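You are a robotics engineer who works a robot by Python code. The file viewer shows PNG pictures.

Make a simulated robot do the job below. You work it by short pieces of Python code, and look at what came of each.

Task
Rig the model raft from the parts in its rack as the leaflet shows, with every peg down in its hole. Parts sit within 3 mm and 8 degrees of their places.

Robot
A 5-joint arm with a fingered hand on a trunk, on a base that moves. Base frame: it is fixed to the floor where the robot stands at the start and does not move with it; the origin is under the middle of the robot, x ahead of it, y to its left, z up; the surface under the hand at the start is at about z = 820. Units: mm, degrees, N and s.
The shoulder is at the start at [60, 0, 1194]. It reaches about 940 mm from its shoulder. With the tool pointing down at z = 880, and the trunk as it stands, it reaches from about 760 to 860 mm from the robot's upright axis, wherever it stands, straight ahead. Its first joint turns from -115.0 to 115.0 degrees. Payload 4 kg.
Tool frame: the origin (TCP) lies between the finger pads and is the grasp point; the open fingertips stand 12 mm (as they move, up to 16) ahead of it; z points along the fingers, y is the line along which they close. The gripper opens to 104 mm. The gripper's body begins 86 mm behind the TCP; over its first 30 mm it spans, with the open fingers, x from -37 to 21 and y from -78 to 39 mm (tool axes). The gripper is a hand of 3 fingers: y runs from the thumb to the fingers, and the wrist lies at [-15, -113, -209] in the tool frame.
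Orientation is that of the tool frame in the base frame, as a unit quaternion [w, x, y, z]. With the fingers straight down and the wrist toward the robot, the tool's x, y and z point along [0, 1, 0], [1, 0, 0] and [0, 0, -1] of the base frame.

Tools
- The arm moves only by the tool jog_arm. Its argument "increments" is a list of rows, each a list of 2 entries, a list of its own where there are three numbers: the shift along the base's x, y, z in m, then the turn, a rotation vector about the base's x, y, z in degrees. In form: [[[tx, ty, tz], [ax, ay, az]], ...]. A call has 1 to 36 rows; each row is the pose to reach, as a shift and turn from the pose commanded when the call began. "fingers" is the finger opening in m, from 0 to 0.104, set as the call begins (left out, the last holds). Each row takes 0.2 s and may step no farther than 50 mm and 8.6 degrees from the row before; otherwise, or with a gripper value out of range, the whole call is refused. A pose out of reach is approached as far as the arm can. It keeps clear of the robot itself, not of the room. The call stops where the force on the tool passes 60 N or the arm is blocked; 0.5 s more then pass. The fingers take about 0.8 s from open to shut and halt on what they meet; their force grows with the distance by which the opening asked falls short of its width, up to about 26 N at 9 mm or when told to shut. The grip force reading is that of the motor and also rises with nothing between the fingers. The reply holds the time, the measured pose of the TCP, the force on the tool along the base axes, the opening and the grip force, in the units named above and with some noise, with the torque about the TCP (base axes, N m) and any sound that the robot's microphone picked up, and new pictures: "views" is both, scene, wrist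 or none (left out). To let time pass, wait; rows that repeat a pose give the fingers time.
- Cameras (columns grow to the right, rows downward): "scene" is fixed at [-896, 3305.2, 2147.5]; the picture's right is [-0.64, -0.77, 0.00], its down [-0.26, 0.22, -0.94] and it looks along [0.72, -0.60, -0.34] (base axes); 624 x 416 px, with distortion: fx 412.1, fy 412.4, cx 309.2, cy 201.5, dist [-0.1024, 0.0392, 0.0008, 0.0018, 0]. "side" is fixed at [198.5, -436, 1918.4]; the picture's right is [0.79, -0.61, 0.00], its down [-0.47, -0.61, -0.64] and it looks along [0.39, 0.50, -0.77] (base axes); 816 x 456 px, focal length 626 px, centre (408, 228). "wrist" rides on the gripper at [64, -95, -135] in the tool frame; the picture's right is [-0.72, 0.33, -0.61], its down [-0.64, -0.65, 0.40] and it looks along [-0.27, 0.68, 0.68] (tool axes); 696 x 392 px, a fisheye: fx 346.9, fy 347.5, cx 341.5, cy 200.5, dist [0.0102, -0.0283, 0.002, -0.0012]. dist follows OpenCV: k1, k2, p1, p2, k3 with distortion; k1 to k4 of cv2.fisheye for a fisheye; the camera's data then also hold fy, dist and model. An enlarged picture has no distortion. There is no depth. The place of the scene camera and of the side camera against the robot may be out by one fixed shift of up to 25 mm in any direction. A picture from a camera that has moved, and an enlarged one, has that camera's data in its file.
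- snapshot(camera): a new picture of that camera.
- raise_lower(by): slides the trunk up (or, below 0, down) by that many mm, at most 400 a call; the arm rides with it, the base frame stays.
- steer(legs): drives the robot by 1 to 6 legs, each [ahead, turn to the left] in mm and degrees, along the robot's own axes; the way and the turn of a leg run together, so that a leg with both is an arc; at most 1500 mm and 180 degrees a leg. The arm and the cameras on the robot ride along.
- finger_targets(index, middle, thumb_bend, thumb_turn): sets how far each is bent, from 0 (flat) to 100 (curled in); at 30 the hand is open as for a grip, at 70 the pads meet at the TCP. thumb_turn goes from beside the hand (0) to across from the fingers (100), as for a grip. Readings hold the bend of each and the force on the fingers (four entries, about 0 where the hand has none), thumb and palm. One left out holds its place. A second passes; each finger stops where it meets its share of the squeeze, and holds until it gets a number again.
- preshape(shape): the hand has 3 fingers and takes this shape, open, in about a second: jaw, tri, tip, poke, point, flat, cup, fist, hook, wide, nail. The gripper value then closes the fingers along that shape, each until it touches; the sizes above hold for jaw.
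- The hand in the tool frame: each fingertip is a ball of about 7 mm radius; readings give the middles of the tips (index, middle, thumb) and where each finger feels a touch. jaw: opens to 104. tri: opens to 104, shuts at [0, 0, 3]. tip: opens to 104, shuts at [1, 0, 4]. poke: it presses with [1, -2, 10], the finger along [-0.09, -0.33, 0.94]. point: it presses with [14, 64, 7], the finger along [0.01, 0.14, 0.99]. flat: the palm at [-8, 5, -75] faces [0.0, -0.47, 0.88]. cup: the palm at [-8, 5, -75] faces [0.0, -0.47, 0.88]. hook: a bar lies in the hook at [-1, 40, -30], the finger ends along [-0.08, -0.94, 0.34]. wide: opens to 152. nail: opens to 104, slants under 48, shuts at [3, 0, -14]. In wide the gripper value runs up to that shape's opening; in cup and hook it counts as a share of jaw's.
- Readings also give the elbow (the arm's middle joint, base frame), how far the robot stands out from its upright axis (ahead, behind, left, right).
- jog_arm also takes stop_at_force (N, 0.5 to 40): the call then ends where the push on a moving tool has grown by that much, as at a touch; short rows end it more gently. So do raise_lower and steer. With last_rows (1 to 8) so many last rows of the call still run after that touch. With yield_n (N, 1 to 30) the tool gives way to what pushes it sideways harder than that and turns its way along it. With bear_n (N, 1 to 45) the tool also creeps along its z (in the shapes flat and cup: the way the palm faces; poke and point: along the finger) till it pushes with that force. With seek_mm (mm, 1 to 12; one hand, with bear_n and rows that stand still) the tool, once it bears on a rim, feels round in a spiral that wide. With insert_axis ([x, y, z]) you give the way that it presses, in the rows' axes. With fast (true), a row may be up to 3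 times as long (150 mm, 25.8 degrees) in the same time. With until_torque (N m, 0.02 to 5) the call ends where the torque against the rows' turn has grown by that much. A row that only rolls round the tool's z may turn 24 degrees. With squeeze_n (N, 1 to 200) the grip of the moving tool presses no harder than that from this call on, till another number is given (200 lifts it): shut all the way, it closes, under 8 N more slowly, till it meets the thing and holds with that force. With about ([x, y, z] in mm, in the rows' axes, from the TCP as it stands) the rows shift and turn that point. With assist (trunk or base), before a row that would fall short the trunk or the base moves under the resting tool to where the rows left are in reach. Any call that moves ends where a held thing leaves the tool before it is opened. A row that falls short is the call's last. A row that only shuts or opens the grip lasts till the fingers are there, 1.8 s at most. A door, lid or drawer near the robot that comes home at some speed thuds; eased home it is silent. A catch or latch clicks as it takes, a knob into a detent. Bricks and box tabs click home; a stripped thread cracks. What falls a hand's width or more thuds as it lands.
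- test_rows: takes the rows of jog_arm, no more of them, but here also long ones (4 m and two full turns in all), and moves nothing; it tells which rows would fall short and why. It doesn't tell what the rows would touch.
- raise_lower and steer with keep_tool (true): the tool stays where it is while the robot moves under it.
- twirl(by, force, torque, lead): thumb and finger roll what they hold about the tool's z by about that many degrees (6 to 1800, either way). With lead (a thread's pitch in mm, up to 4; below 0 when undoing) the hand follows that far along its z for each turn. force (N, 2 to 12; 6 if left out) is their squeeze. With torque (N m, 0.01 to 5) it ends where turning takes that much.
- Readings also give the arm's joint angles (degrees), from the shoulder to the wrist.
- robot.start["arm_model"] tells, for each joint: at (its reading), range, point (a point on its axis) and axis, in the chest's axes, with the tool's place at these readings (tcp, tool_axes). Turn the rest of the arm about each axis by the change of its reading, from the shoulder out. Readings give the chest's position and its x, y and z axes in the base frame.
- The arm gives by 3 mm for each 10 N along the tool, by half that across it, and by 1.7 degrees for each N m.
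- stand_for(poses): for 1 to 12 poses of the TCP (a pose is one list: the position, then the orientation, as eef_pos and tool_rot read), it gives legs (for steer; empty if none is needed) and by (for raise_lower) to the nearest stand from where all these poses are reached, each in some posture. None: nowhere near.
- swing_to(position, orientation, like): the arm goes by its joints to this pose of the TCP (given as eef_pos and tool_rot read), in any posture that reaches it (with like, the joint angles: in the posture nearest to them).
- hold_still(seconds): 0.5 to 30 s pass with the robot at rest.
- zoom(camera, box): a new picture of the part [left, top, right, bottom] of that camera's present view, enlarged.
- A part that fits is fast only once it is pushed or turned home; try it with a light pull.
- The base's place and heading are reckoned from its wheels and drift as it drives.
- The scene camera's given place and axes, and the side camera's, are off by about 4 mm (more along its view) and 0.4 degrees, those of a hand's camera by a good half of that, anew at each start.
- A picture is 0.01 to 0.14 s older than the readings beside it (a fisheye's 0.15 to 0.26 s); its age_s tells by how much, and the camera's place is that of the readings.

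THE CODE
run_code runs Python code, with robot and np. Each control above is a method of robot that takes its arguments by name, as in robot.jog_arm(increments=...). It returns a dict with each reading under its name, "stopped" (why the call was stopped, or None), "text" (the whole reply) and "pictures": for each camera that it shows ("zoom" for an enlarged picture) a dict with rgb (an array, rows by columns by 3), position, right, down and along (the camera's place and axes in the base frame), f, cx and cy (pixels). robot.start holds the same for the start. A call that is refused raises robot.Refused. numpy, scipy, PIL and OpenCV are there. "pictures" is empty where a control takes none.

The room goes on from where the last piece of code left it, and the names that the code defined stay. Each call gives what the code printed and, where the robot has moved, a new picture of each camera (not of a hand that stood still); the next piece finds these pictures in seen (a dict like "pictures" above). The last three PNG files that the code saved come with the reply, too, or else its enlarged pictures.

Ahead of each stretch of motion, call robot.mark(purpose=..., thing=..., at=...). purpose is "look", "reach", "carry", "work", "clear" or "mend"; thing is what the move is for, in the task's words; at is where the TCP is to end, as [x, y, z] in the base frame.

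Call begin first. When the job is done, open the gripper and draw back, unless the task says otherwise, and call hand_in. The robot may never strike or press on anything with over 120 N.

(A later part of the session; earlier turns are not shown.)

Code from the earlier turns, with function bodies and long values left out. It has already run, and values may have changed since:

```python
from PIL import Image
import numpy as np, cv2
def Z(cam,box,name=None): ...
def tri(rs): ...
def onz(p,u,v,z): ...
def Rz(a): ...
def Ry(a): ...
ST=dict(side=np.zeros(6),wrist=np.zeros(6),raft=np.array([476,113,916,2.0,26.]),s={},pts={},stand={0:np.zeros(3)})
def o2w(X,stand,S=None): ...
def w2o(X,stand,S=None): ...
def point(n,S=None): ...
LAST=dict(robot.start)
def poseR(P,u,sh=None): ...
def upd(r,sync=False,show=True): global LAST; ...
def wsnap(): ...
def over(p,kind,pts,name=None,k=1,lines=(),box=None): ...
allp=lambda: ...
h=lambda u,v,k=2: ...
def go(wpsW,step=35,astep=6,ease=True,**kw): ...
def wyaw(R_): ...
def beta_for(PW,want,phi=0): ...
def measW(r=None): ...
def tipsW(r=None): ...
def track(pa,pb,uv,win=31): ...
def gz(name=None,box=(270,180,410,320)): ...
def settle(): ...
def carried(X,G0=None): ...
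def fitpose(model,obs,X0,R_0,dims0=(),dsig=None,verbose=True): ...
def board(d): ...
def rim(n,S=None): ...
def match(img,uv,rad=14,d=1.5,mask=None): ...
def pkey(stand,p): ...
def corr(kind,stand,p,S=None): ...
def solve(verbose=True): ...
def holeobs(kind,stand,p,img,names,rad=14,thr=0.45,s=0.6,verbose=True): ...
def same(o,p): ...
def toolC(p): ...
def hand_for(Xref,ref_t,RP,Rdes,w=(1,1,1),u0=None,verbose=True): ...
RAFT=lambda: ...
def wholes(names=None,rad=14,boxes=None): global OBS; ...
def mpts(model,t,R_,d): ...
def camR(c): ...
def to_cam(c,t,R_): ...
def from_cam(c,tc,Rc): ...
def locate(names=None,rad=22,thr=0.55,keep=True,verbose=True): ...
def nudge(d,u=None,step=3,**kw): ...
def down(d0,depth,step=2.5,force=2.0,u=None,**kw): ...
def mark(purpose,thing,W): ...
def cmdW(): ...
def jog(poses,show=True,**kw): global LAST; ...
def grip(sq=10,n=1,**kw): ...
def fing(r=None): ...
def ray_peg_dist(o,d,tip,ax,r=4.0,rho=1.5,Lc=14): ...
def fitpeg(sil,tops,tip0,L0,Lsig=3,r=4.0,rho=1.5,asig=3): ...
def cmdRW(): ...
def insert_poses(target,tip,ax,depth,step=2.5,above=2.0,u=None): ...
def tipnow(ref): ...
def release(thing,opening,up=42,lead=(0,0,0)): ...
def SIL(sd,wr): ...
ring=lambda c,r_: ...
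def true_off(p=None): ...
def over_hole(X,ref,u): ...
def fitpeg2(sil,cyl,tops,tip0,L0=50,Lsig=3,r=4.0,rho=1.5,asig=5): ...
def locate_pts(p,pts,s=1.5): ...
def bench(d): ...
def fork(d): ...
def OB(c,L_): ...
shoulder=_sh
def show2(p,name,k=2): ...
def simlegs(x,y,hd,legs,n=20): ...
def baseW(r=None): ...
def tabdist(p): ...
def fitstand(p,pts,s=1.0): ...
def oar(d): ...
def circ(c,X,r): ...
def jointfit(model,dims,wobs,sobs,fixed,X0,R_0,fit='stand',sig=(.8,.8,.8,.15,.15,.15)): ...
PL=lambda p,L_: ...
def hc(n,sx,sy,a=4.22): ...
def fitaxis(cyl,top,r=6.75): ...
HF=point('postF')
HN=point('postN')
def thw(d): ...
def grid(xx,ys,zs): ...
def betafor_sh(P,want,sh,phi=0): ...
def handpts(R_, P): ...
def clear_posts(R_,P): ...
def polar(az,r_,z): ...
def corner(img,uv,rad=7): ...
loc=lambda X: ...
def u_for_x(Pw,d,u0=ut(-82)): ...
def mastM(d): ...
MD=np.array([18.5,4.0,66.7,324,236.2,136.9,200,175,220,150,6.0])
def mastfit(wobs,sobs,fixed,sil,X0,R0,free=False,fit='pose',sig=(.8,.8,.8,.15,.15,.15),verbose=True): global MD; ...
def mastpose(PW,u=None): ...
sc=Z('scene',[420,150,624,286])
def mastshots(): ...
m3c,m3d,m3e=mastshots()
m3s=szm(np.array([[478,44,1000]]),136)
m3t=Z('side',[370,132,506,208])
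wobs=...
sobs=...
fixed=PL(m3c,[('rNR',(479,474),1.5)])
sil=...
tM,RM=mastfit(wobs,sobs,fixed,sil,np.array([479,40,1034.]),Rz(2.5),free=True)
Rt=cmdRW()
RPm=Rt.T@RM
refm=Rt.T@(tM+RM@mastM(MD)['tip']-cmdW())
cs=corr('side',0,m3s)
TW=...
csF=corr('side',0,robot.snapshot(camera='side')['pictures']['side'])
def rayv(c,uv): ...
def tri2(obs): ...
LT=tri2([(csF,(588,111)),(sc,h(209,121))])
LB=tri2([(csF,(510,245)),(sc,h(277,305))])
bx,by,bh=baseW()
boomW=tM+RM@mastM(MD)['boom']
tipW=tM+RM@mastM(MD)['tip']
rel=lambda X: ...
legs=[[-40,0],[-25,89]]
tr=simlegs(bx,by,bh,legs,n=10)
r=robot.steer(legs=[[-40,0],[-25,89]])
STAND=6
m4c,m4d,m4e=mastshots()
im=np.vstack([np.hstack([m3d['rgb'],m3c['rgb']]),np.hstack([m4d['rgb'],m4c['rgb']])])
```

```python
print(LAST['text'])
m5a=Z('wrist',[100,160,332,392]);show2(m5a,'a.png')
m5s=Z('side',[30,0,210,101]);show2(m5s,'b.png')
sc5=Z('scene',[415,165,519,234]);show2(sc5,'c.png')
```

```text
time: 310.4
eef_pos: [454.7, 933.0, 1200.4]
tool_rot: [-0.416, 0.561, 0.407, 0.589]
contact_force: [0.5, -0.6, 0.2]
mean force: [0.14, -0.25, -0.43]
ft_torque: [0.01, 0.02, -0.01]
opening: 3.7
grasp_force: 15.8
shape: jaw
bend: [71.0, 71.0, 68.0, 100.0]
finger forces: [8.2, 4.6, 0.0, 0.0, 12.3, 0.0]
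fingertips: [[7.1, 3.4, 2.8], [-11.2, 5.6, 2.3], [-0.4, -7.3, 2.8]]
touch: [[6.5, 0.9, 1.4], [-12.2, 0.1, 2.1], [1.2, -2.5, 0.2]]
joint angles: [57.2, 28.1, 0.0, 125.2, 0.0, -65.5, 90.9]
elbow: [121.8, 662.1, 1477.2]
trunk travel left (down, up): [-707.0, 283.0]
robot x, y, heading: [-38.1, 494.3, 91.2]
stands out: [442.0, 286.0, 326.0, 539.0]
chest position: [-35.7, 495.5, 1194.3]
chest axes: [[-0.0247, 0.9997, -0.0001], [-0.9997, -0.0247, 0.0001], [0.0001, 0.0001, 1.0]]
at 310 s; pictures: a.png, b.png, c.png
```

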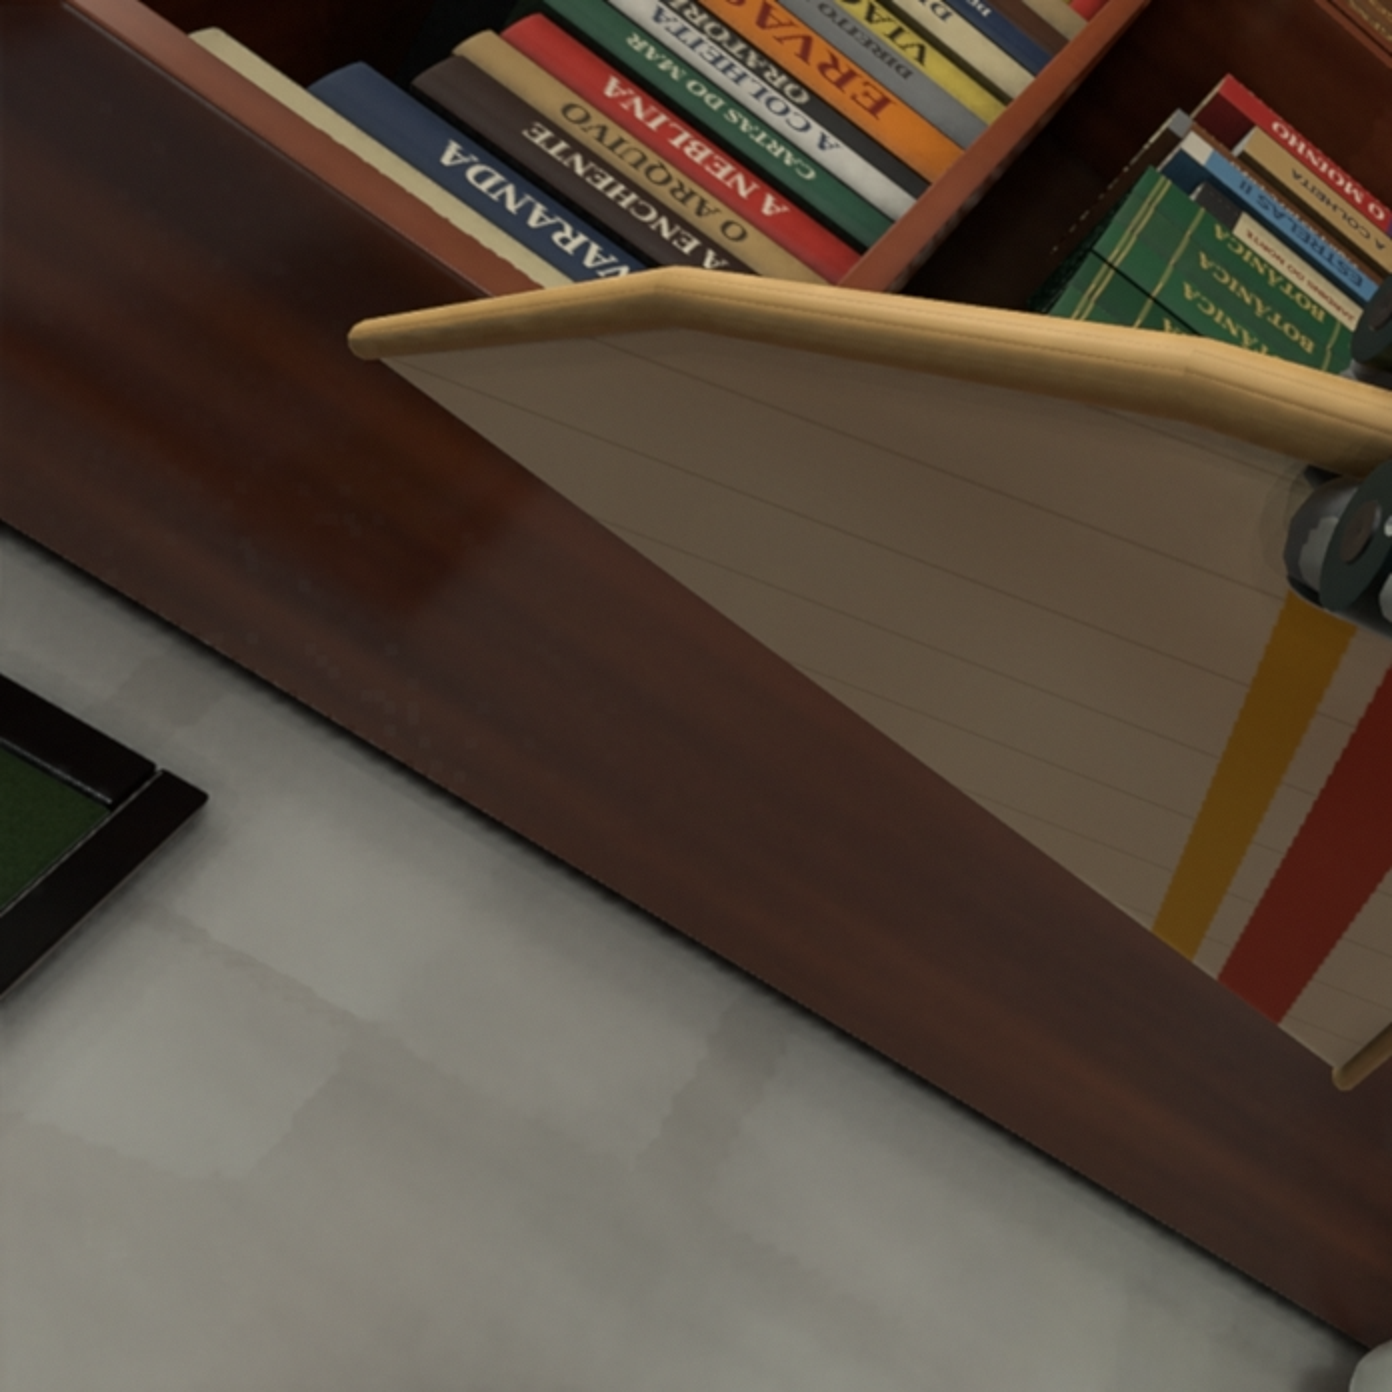

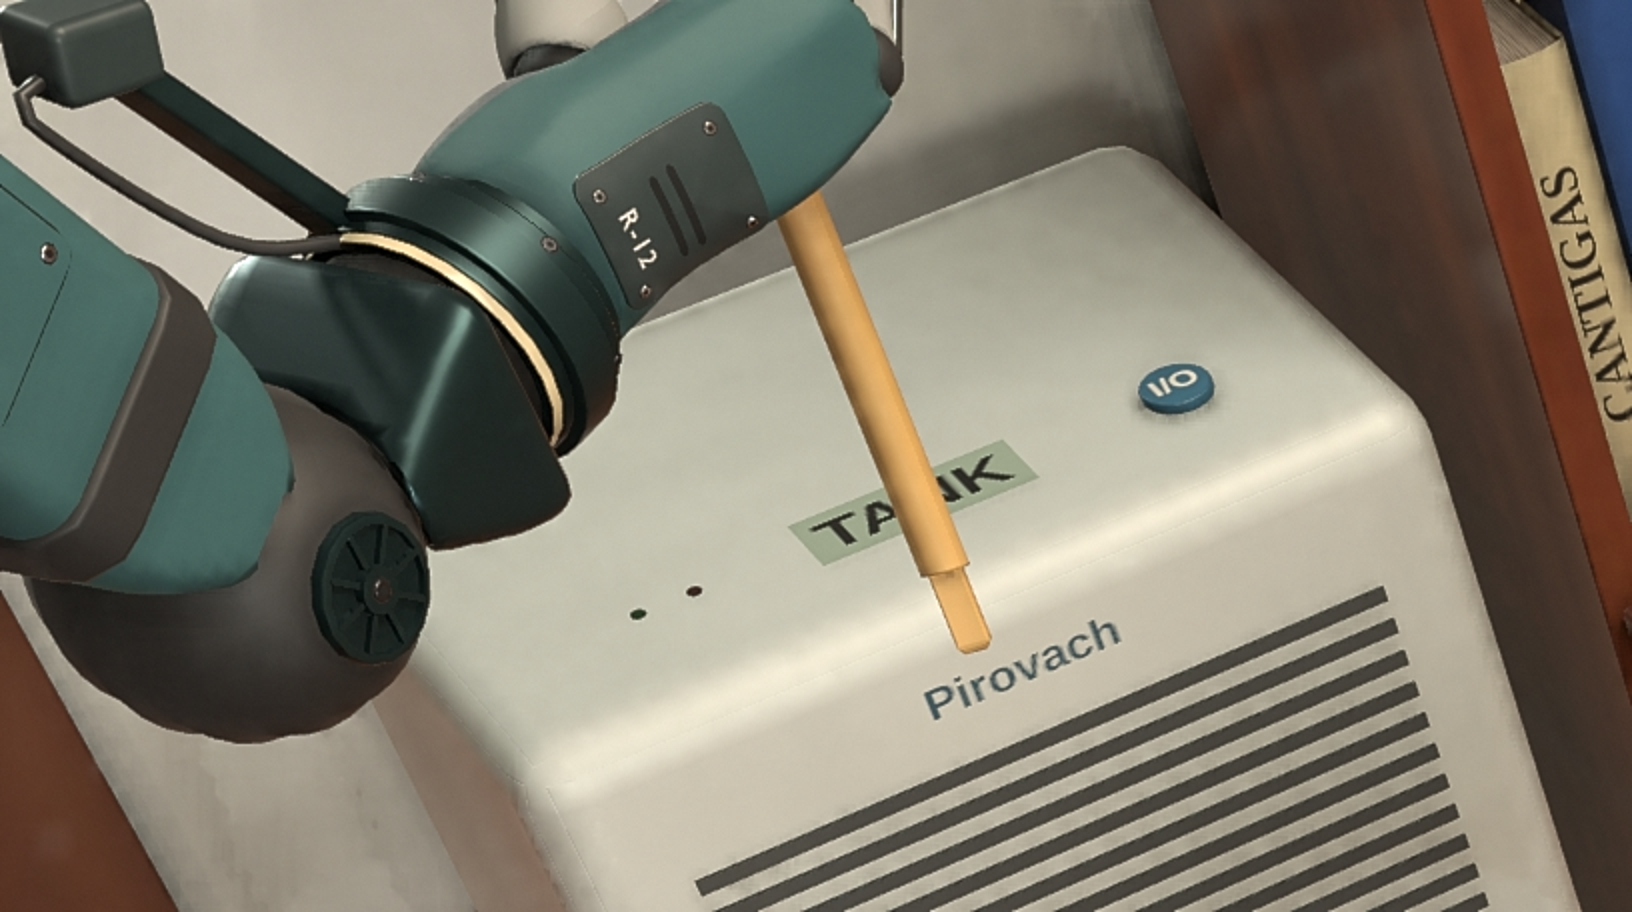

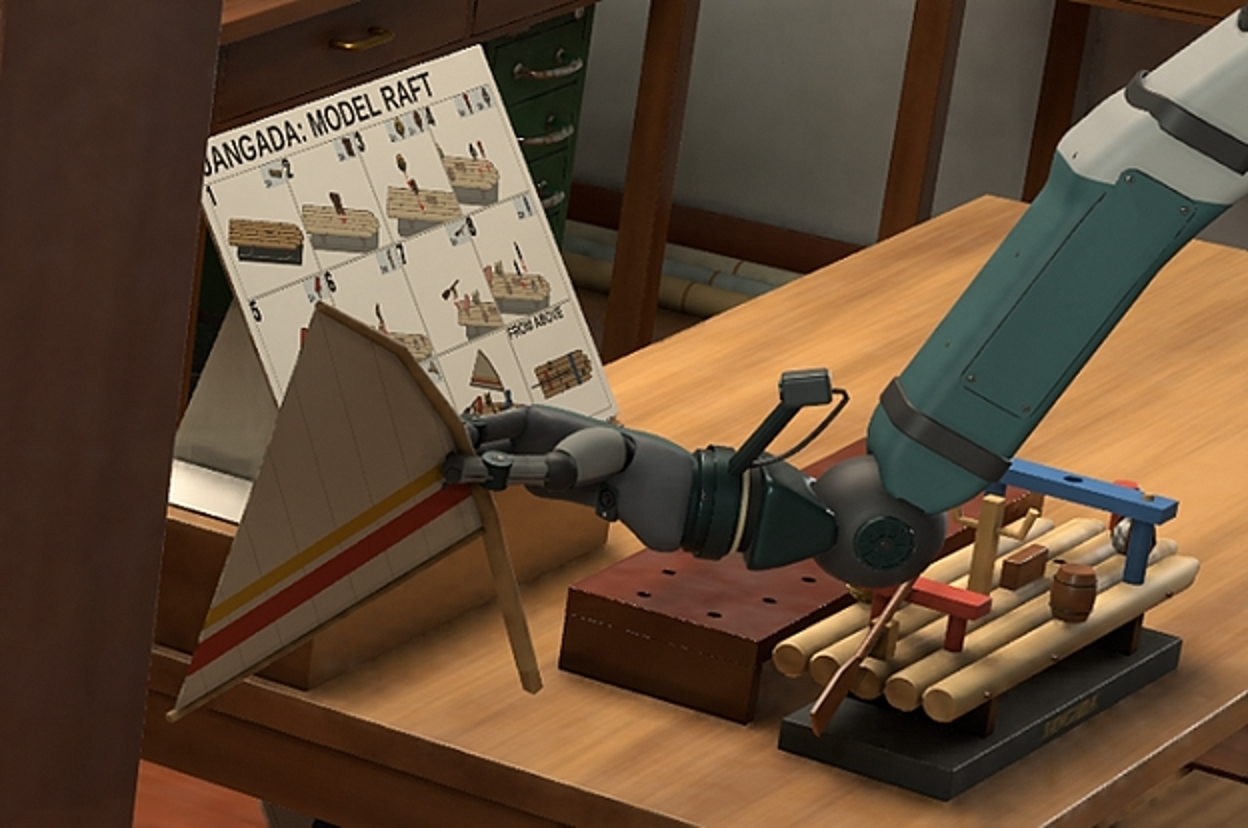

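```python
wobs=PL(m5a,[('top',(366,340),2),('boom',(1346,1079),2),('yt',(1153,935),1.5),('rb',(1280,1023),1.5)])
sobs=PL(m5s,[('tip',(971,646),2),('foot',(944,569),2)])
sil=[(m4c,'wrist',u) for u in [(498,70),(658,124),(232,198),(778,398)]]+[(m5s,'side',u) for u in [(779,220),(920,570),(820,192),(968,563)]]
print(pkey(STAND,m4c),pkey(STAND,m5a))
Rt=cmdRW()
R0=Rz(75)@Ry(25)
tM,RM=mastfit(wobs,sobs,[],sil,cmdW()-R0@[10,0,165],R0,fit='stand')
Rt=cmdRW();RPm=Rt.T@RM;refm=Rt.T@(tM+RM@mastM(MD)['tip']-cmdW());print(RPm,refm,true_off(m5a))
tipsT=np.array(LAST['fingertips']);tw=cmdW()+true_off(m5a)[0]*0+tipsT@Rt.T
print('tips in mast frame',(tw-tM)@RM)
print('touch in mast frame',(cmdW()+np.array(LAST['touch'])@Rt.T-tM)@RM)
print(baseW())
```

```text
(6, np.float64(320.5), np.float64(831.3), np.float64(1258.2)) (6, np.float64(320.5), np.float64(831.3), np.float64(1258.2))
t [ 377.09  590.96 1238.13] rot [ 6.12 61.18 81.99] sd [0.73 4.05 2.58 0.49 0.2  0.26] cam [ 0.45 -0.24  0.45  0.02 -0.14  0.21] stand [ 288.22 -142.77   21.23] rms 8.80 max 23.4
[  0.6  -0.3   0.6   0.1  -0.9   1.4  14.   -7.5  10.2   0.9   4.4  13.6   8.3 -14.9 -12.4   2.3   1.8  -0.8   0.8  -0.2  -0.3   6.5   5.9  -5.6  -6.9  23.4
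  -8.3 -20.6  -5.7]
[[-0.9   0.05  0.44]
 [ 0.08 -0.96  0.27]
 [ 0.44  0.27  0.86]] [  34.78  -79.23 -118.6 ] (array([ 2.17, -2.16,  0.66]), array([ 0.32,  0.02, -0.2 ]))
tips in mast frame [[ 84.38 -47.38  96.16]
 [100.72 -50.57  88.24]
 [ 90.27 -37.49  89.97]]
touch in mast frame [[ 84.11 -45.39  94.03]
 [101.1  -45.4   86.14]
 [ 88.07 -42.73  89.74]]
(np.float64(147.2433179174608), np.float64(111.79313844872368), np.float64(112.43122521083522))
at 310 s; pictures: none, as the robot has not moved
```

```python
ST['stand'][6]=ST['stand'][5].copy();ST['pose'].pop(pkey(STAND,m5a),None)
Rt=cmdRW()
silw=[(m4c,'wrist',u) for u in [(498,70),(658,124),(232,198),(778,398)]]
for y0,p0 in [(75,25),(60,30),(90,20),(45,25)]:
    R0=Rz(y0)@Ry(p0)
    tM,RM=mastfit(wobs,[],[],silw,cmdW()-R0@[15,0,165],R0,fit='pose',sig=(.01,)*6)
    print('tips in mast frame',(cmdW()+tipsT@Rt.T-tM)@RM)
```

```text
t [ 431.19  849.96 1061.14] rot [-2.61 27.03 72.96] sd [2.14 0.68 4.93 0.95 0.83 0.34] cam [ 0. -0. -0.  0.  0.  0.] stand [8.95 7.65 0.9 ] rms 0.37 max 1.0
[ 0.  -0.  -0.   0.   0.   0.  -0.1  0.3 -0.4  0.   0.3 -1.   0.   0.8 -0.5  0.5  0.1 -0. ]
tips in mast frame [[ 16.44  -3.35 173.12]
 [ 24.93  -5.03 156.84]
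 [ 20.31   7.55 167.04]]
t [ 431.19  849.96 1061.14] rot [-2.61 27.03 72.96] sd [2.14 0.68 4.93 0.85 0.94 0.36] cam [-0. -0.  0.  0.  0.  0.] stand [8.95 7.65 0.9 ] rms 0.37 max 1.0
[-0.  -0.   0.   0.   0.   0.  -0.1  0.3 -0.4  0.   0.3 -1.   0.   0.8 -0.5  0.5  0.1 -0. ]
tips in mast frame [[ 16.44  -3.35 173.12]
 [ 24.93  -5.03 156.84]
 [ 20.31   7.55 167.04]]
t [ 431.19  849.96 1061.14] rot [-2.61 27.03 72.96] sd [2.14 0.68 4.93 1.05 0.72 0.31] cam [-0.  0. -0. -0. -0. -0.] stand [8.95 7.65 0.9 ] rms 0.37 max 1.0
[-0.   0.  -0.  -0.  -0.  -0.  -0.1  0.3 -0.4  0.   0.3 -1.   0.   0.8 -0.5  0.5  0.1 -0. ]
tips in mast frame [[ 16.44  -3.35 173.12]
 [ 24.93  -5.03 156.84]
 [ 20.31   7.55 167.04]]
t [ 431.19  849.96 1061.14] rot [-2.61 27.03 72.96] sd [2.14 0.68 4.93 0.72 1.05 0.34] cam [ 0.  0. -0. -0.  0.  0.] stand [8.95 7.65 0.9 ] rms 0.37 max 1.0
[ 0.   0.  -0.  -0.   0.   0.  -0.1  0.3 -0.4  0.   0.3 -1.   0.   0.8 -0.5  0.5  0.1 -0. ]
tips in mast frame [[ 16.44  -3.35 173.12]
 [ 24.93  -5.03 156.84]
 [ 20.31   7.55 167.04]]
at 310 s; pictures: none, as the robot has not moved
```

```python
Rt=cmdRW();RPm=Rt.T@RM;refm=Rt.T@(tM+RM@mastM(MD)['tip']-cmdW());print(RPm,refm)
w6=Z('wrist',[500,0,696,196]);show2(w6,'a.png')
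s6=Z('side',[640,30,816,228]) ;show2(s6,'b.png',k=2)
cs5=corr('side',0,m5s);tipW=tM+RM@mastM(MD)['tip'];print('tip by odometry',tipW,'by side',onz(cs5,*h(971,646),tipW[2]))
```

```text
[[-0.49 -0.03  0.87]
 [-0.02 -1.   -0.04]
 [ 0.87 -0.04  0.49]] [-151.22    8.33 -104.96]
tip by odometry [ 429.6   842.04 1045.37] by side [ 421.9   851.17 1045.37]
at 310 s; pictures: a.png, b.png
```

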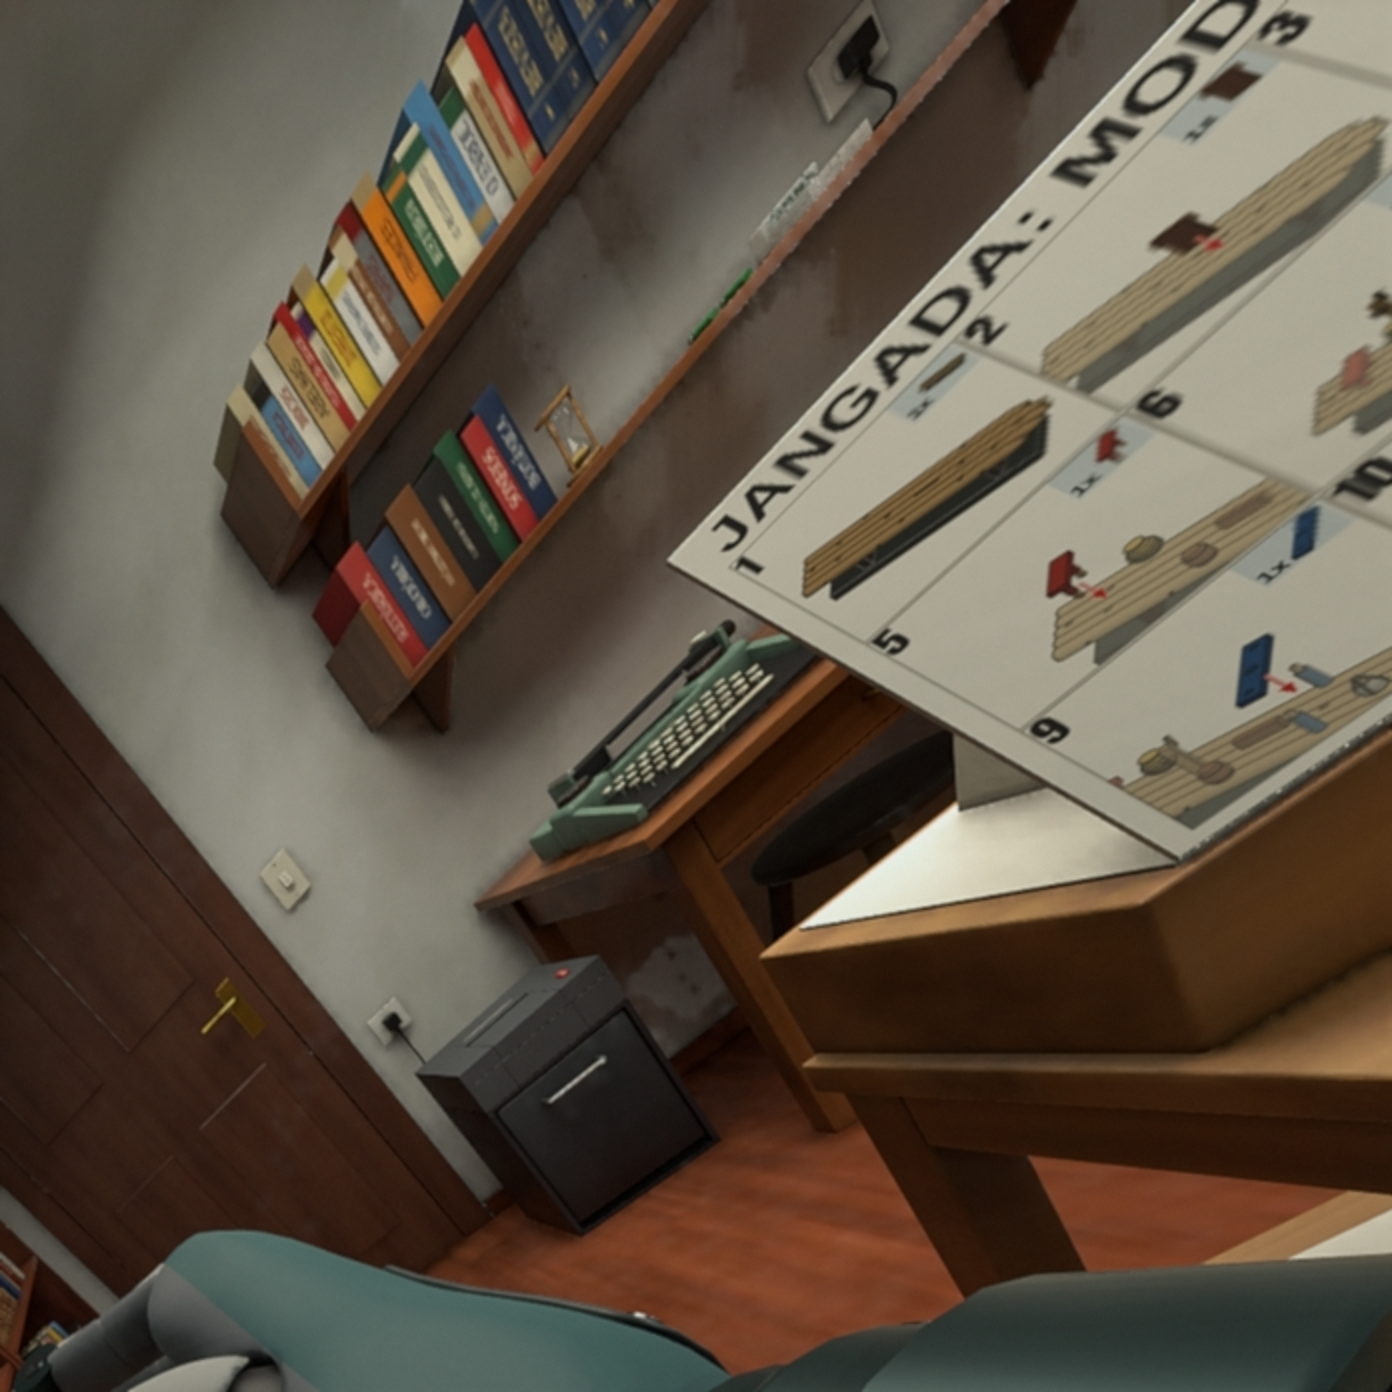

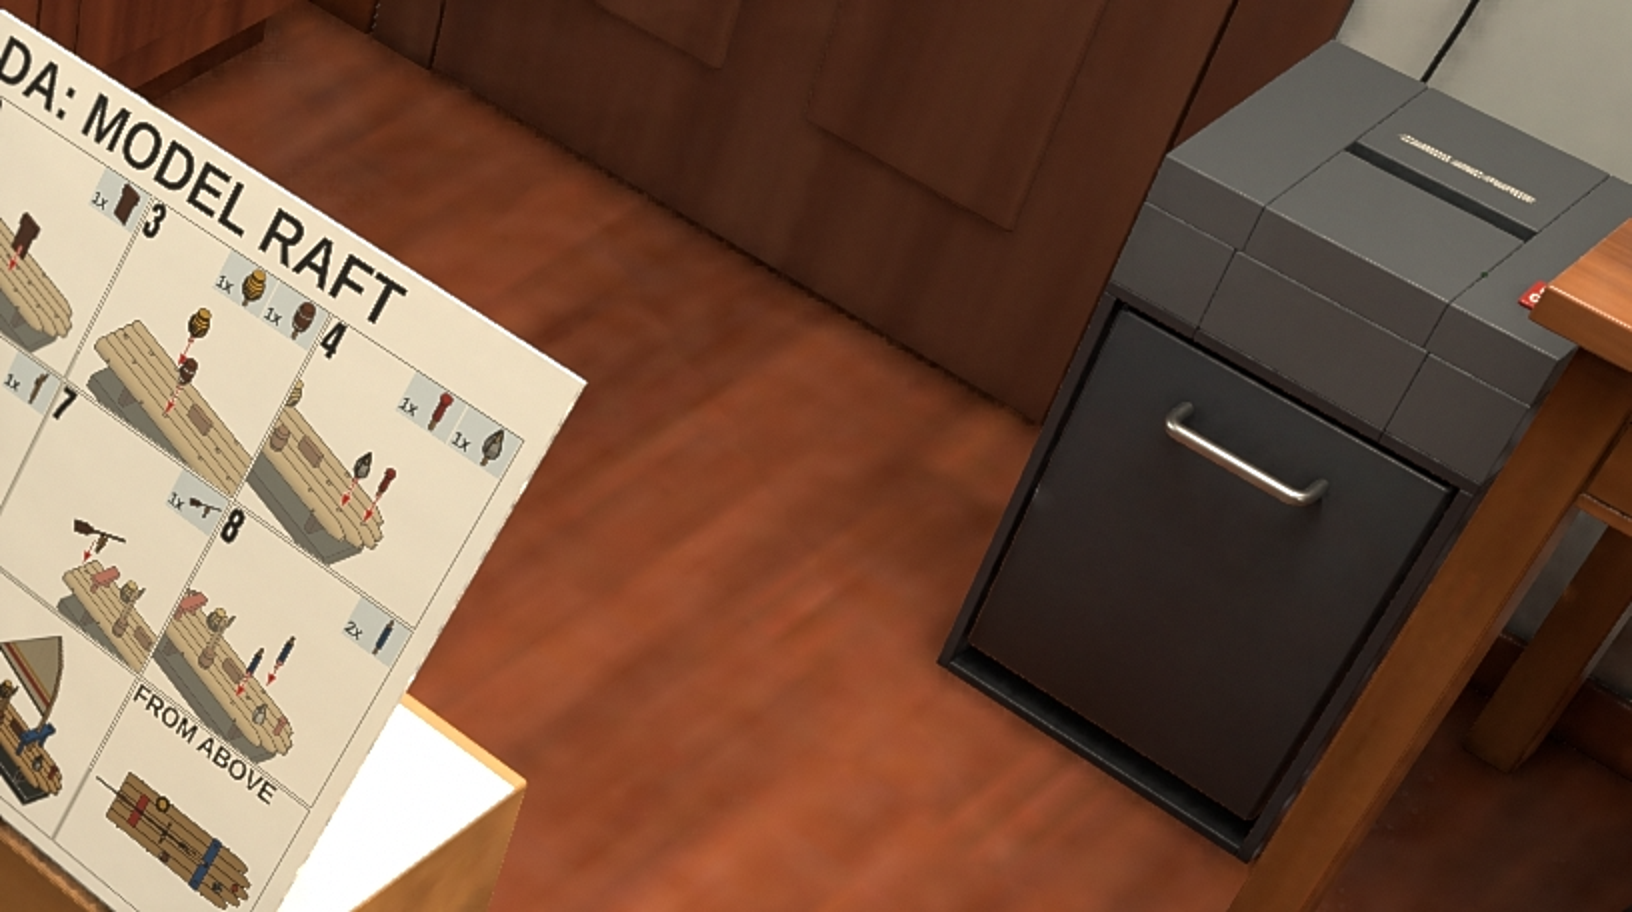

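```python
c6=corr('side',0,s6)
A1=onz(c6,*h(937,663),0);A2=onz(c6,*h(1246,860),0)
A3=onz(csF,373,163,820);print(A1,A2,A3)
ST['pose'].pop(pkey(STAND,w6),None)
fitstand(w6,[(A1,(581,1233)),(A2,(719,1139)),(A3,(1205,1052))],s=2)
cw=corr('wrist',STAND,w6);print(tri([(cw['position'],rayv(cw,h(667,562))),(csF['position'],rayv(csF,(431,12)))]))
Rt=cmdRW();tipW=cmdW()+Rt@refm;print('tip',tipW,'by side',onz(cs5,*h(971,646),tipW[2]),baseW())
# the hand upright again after the pivot: mast z along tool x
def yaw_minus_az(u,RP_,r_):
    sh_=o2w(shoulder(),STAND);P=np.array([sh_[0]+r_*np.cos(1),sh_[1]+r_*np.sin(1),1100]);R_=Rz(ST['stand'][STAND][2])@poseR(w2o(P,STAND),u);Rp=R_@RP_
    return np.degrees(np.arctan2(Rp[1,0],Rp[0,0])-1)
for d in [0,15,27,30,33]:
    RP_=Ry(d)@RPm;print(d,RP_[:,2],yaw_minus_az(RP_[:,2],RP_,830))
```

```text
[2203.35  381.4     0.  ] [2223.58   66.47   -0.  ] [799.3  487.87 820.  ]
stand [24.09 33.72  2.04] rms 0.28 [ 0.3  0.6 -0.  -0.  -0.  -0.1]
(array([ 957.22,  475.57, 1181.66]), [np.float64(2.279920527510474), np.float64(2.279920527510332)])
tip [ 430.18  865.39 1045.37] by side [ 421.9   851.17 1045.37] (np.float64(-27.663219056151675), np.float64(506.8531009693804), np.float64(93.23820912716694))
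0 [ 0.87 -0.04  0.49] 40.69015970619707
15 [ 0.97 -0.04  0.25] 37.06117913329797
27 [ 1.   -0.04  0.04] 35.726269234302336
30 [ 1.   -0.04 -0.01] 35.59034896145279
33 [ 1.   -0.04 -0.06] 35.53219592336537
at 310 s; pictures: none, as the robot has not moved
```

```python
mark('carry','mast',[476.7,64.6,908.2+167])
r=robot.steer(legs=[[-1160,0]]);upd(r,True)
ST['stand'][7]=ST['stand'][6].copy();STAND=7
settle()
print(baseW(),LAST['fingertips'],LAST['finger forces'],LAST.get('touch'))
m7a=Z('wrist',[100,160,332,392])
im=np.hstack([m5a['rgb'],m7a['rgb']]);Image.fromarray(im).save('a.png')
```

```text
t 316.5 stop None P [ 482.2 -249.2 1201. ] dP [0. 0. 0.] dR [0. 0. 0.] yaw -20.3 F [-0.3, 0.4, -0.3] open 3.3 grip 16.4 ff [7.4, 4.8, 0.1, 0.0, 11.8, 0.0]
(np.float64(32.56243206286727), np.float64(-659.642921718777), np.float64(91.63820912716693)) [[4.7, 4.0, 3.1], [-11.4, 4.2, 1.9], [-1.2, -7.2, 2.0]] [7.5, 4.9, 0.1, 0.0, 11.8, 0.0] [[6.7, 0.6, 0.9], [-11.0, -0.9, 2.4], [-2.0, -2.5, 0.9]]
at 317 s; pictures: scene, wrist, side, a.png
```

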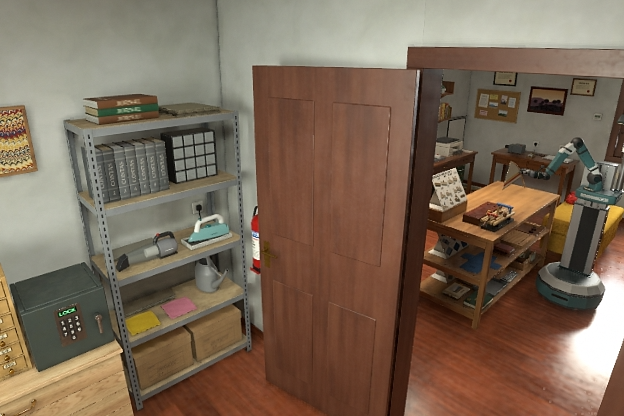

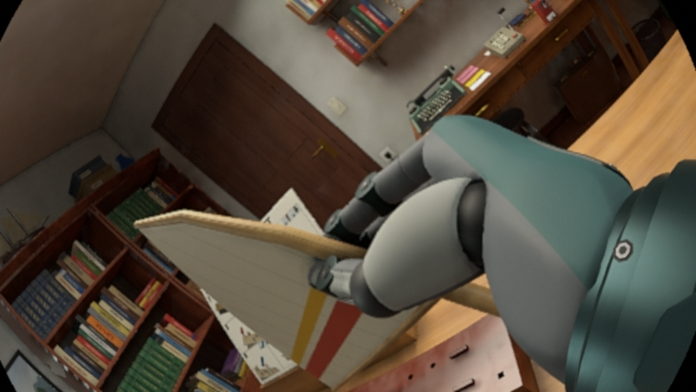

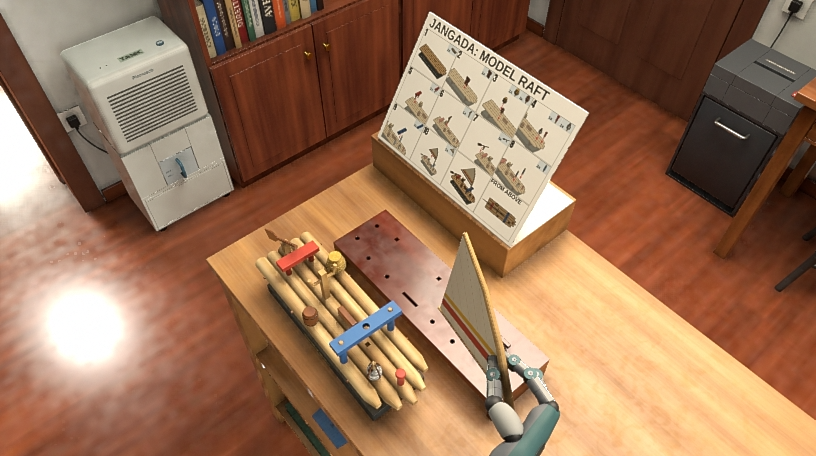

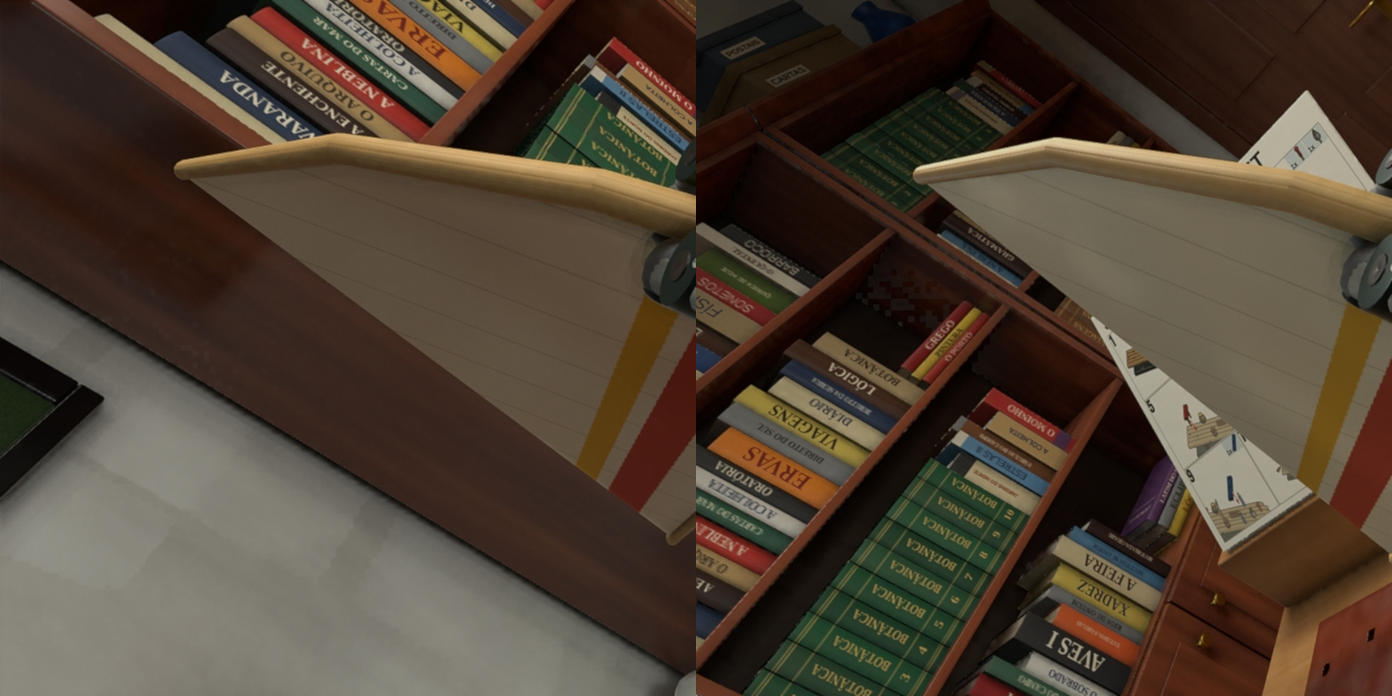

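```python
w7=Z('wrist',[400,262,530,392]);show2(w7,'a.png')
over(w7,'wrist',[point(n) for n in ['rNR','rFR','rp1','rp2','rboll','rkeg']],'a.png',k=2)
m7a=Z('wrist',[120,160,352,392]);show2(m7a,'b.png')
m7s=Z('side',[370,225,600,354]);show2(m7s,'c.png')
```

```text
at 317 s; pictures: a.png, b.png, c.png
```

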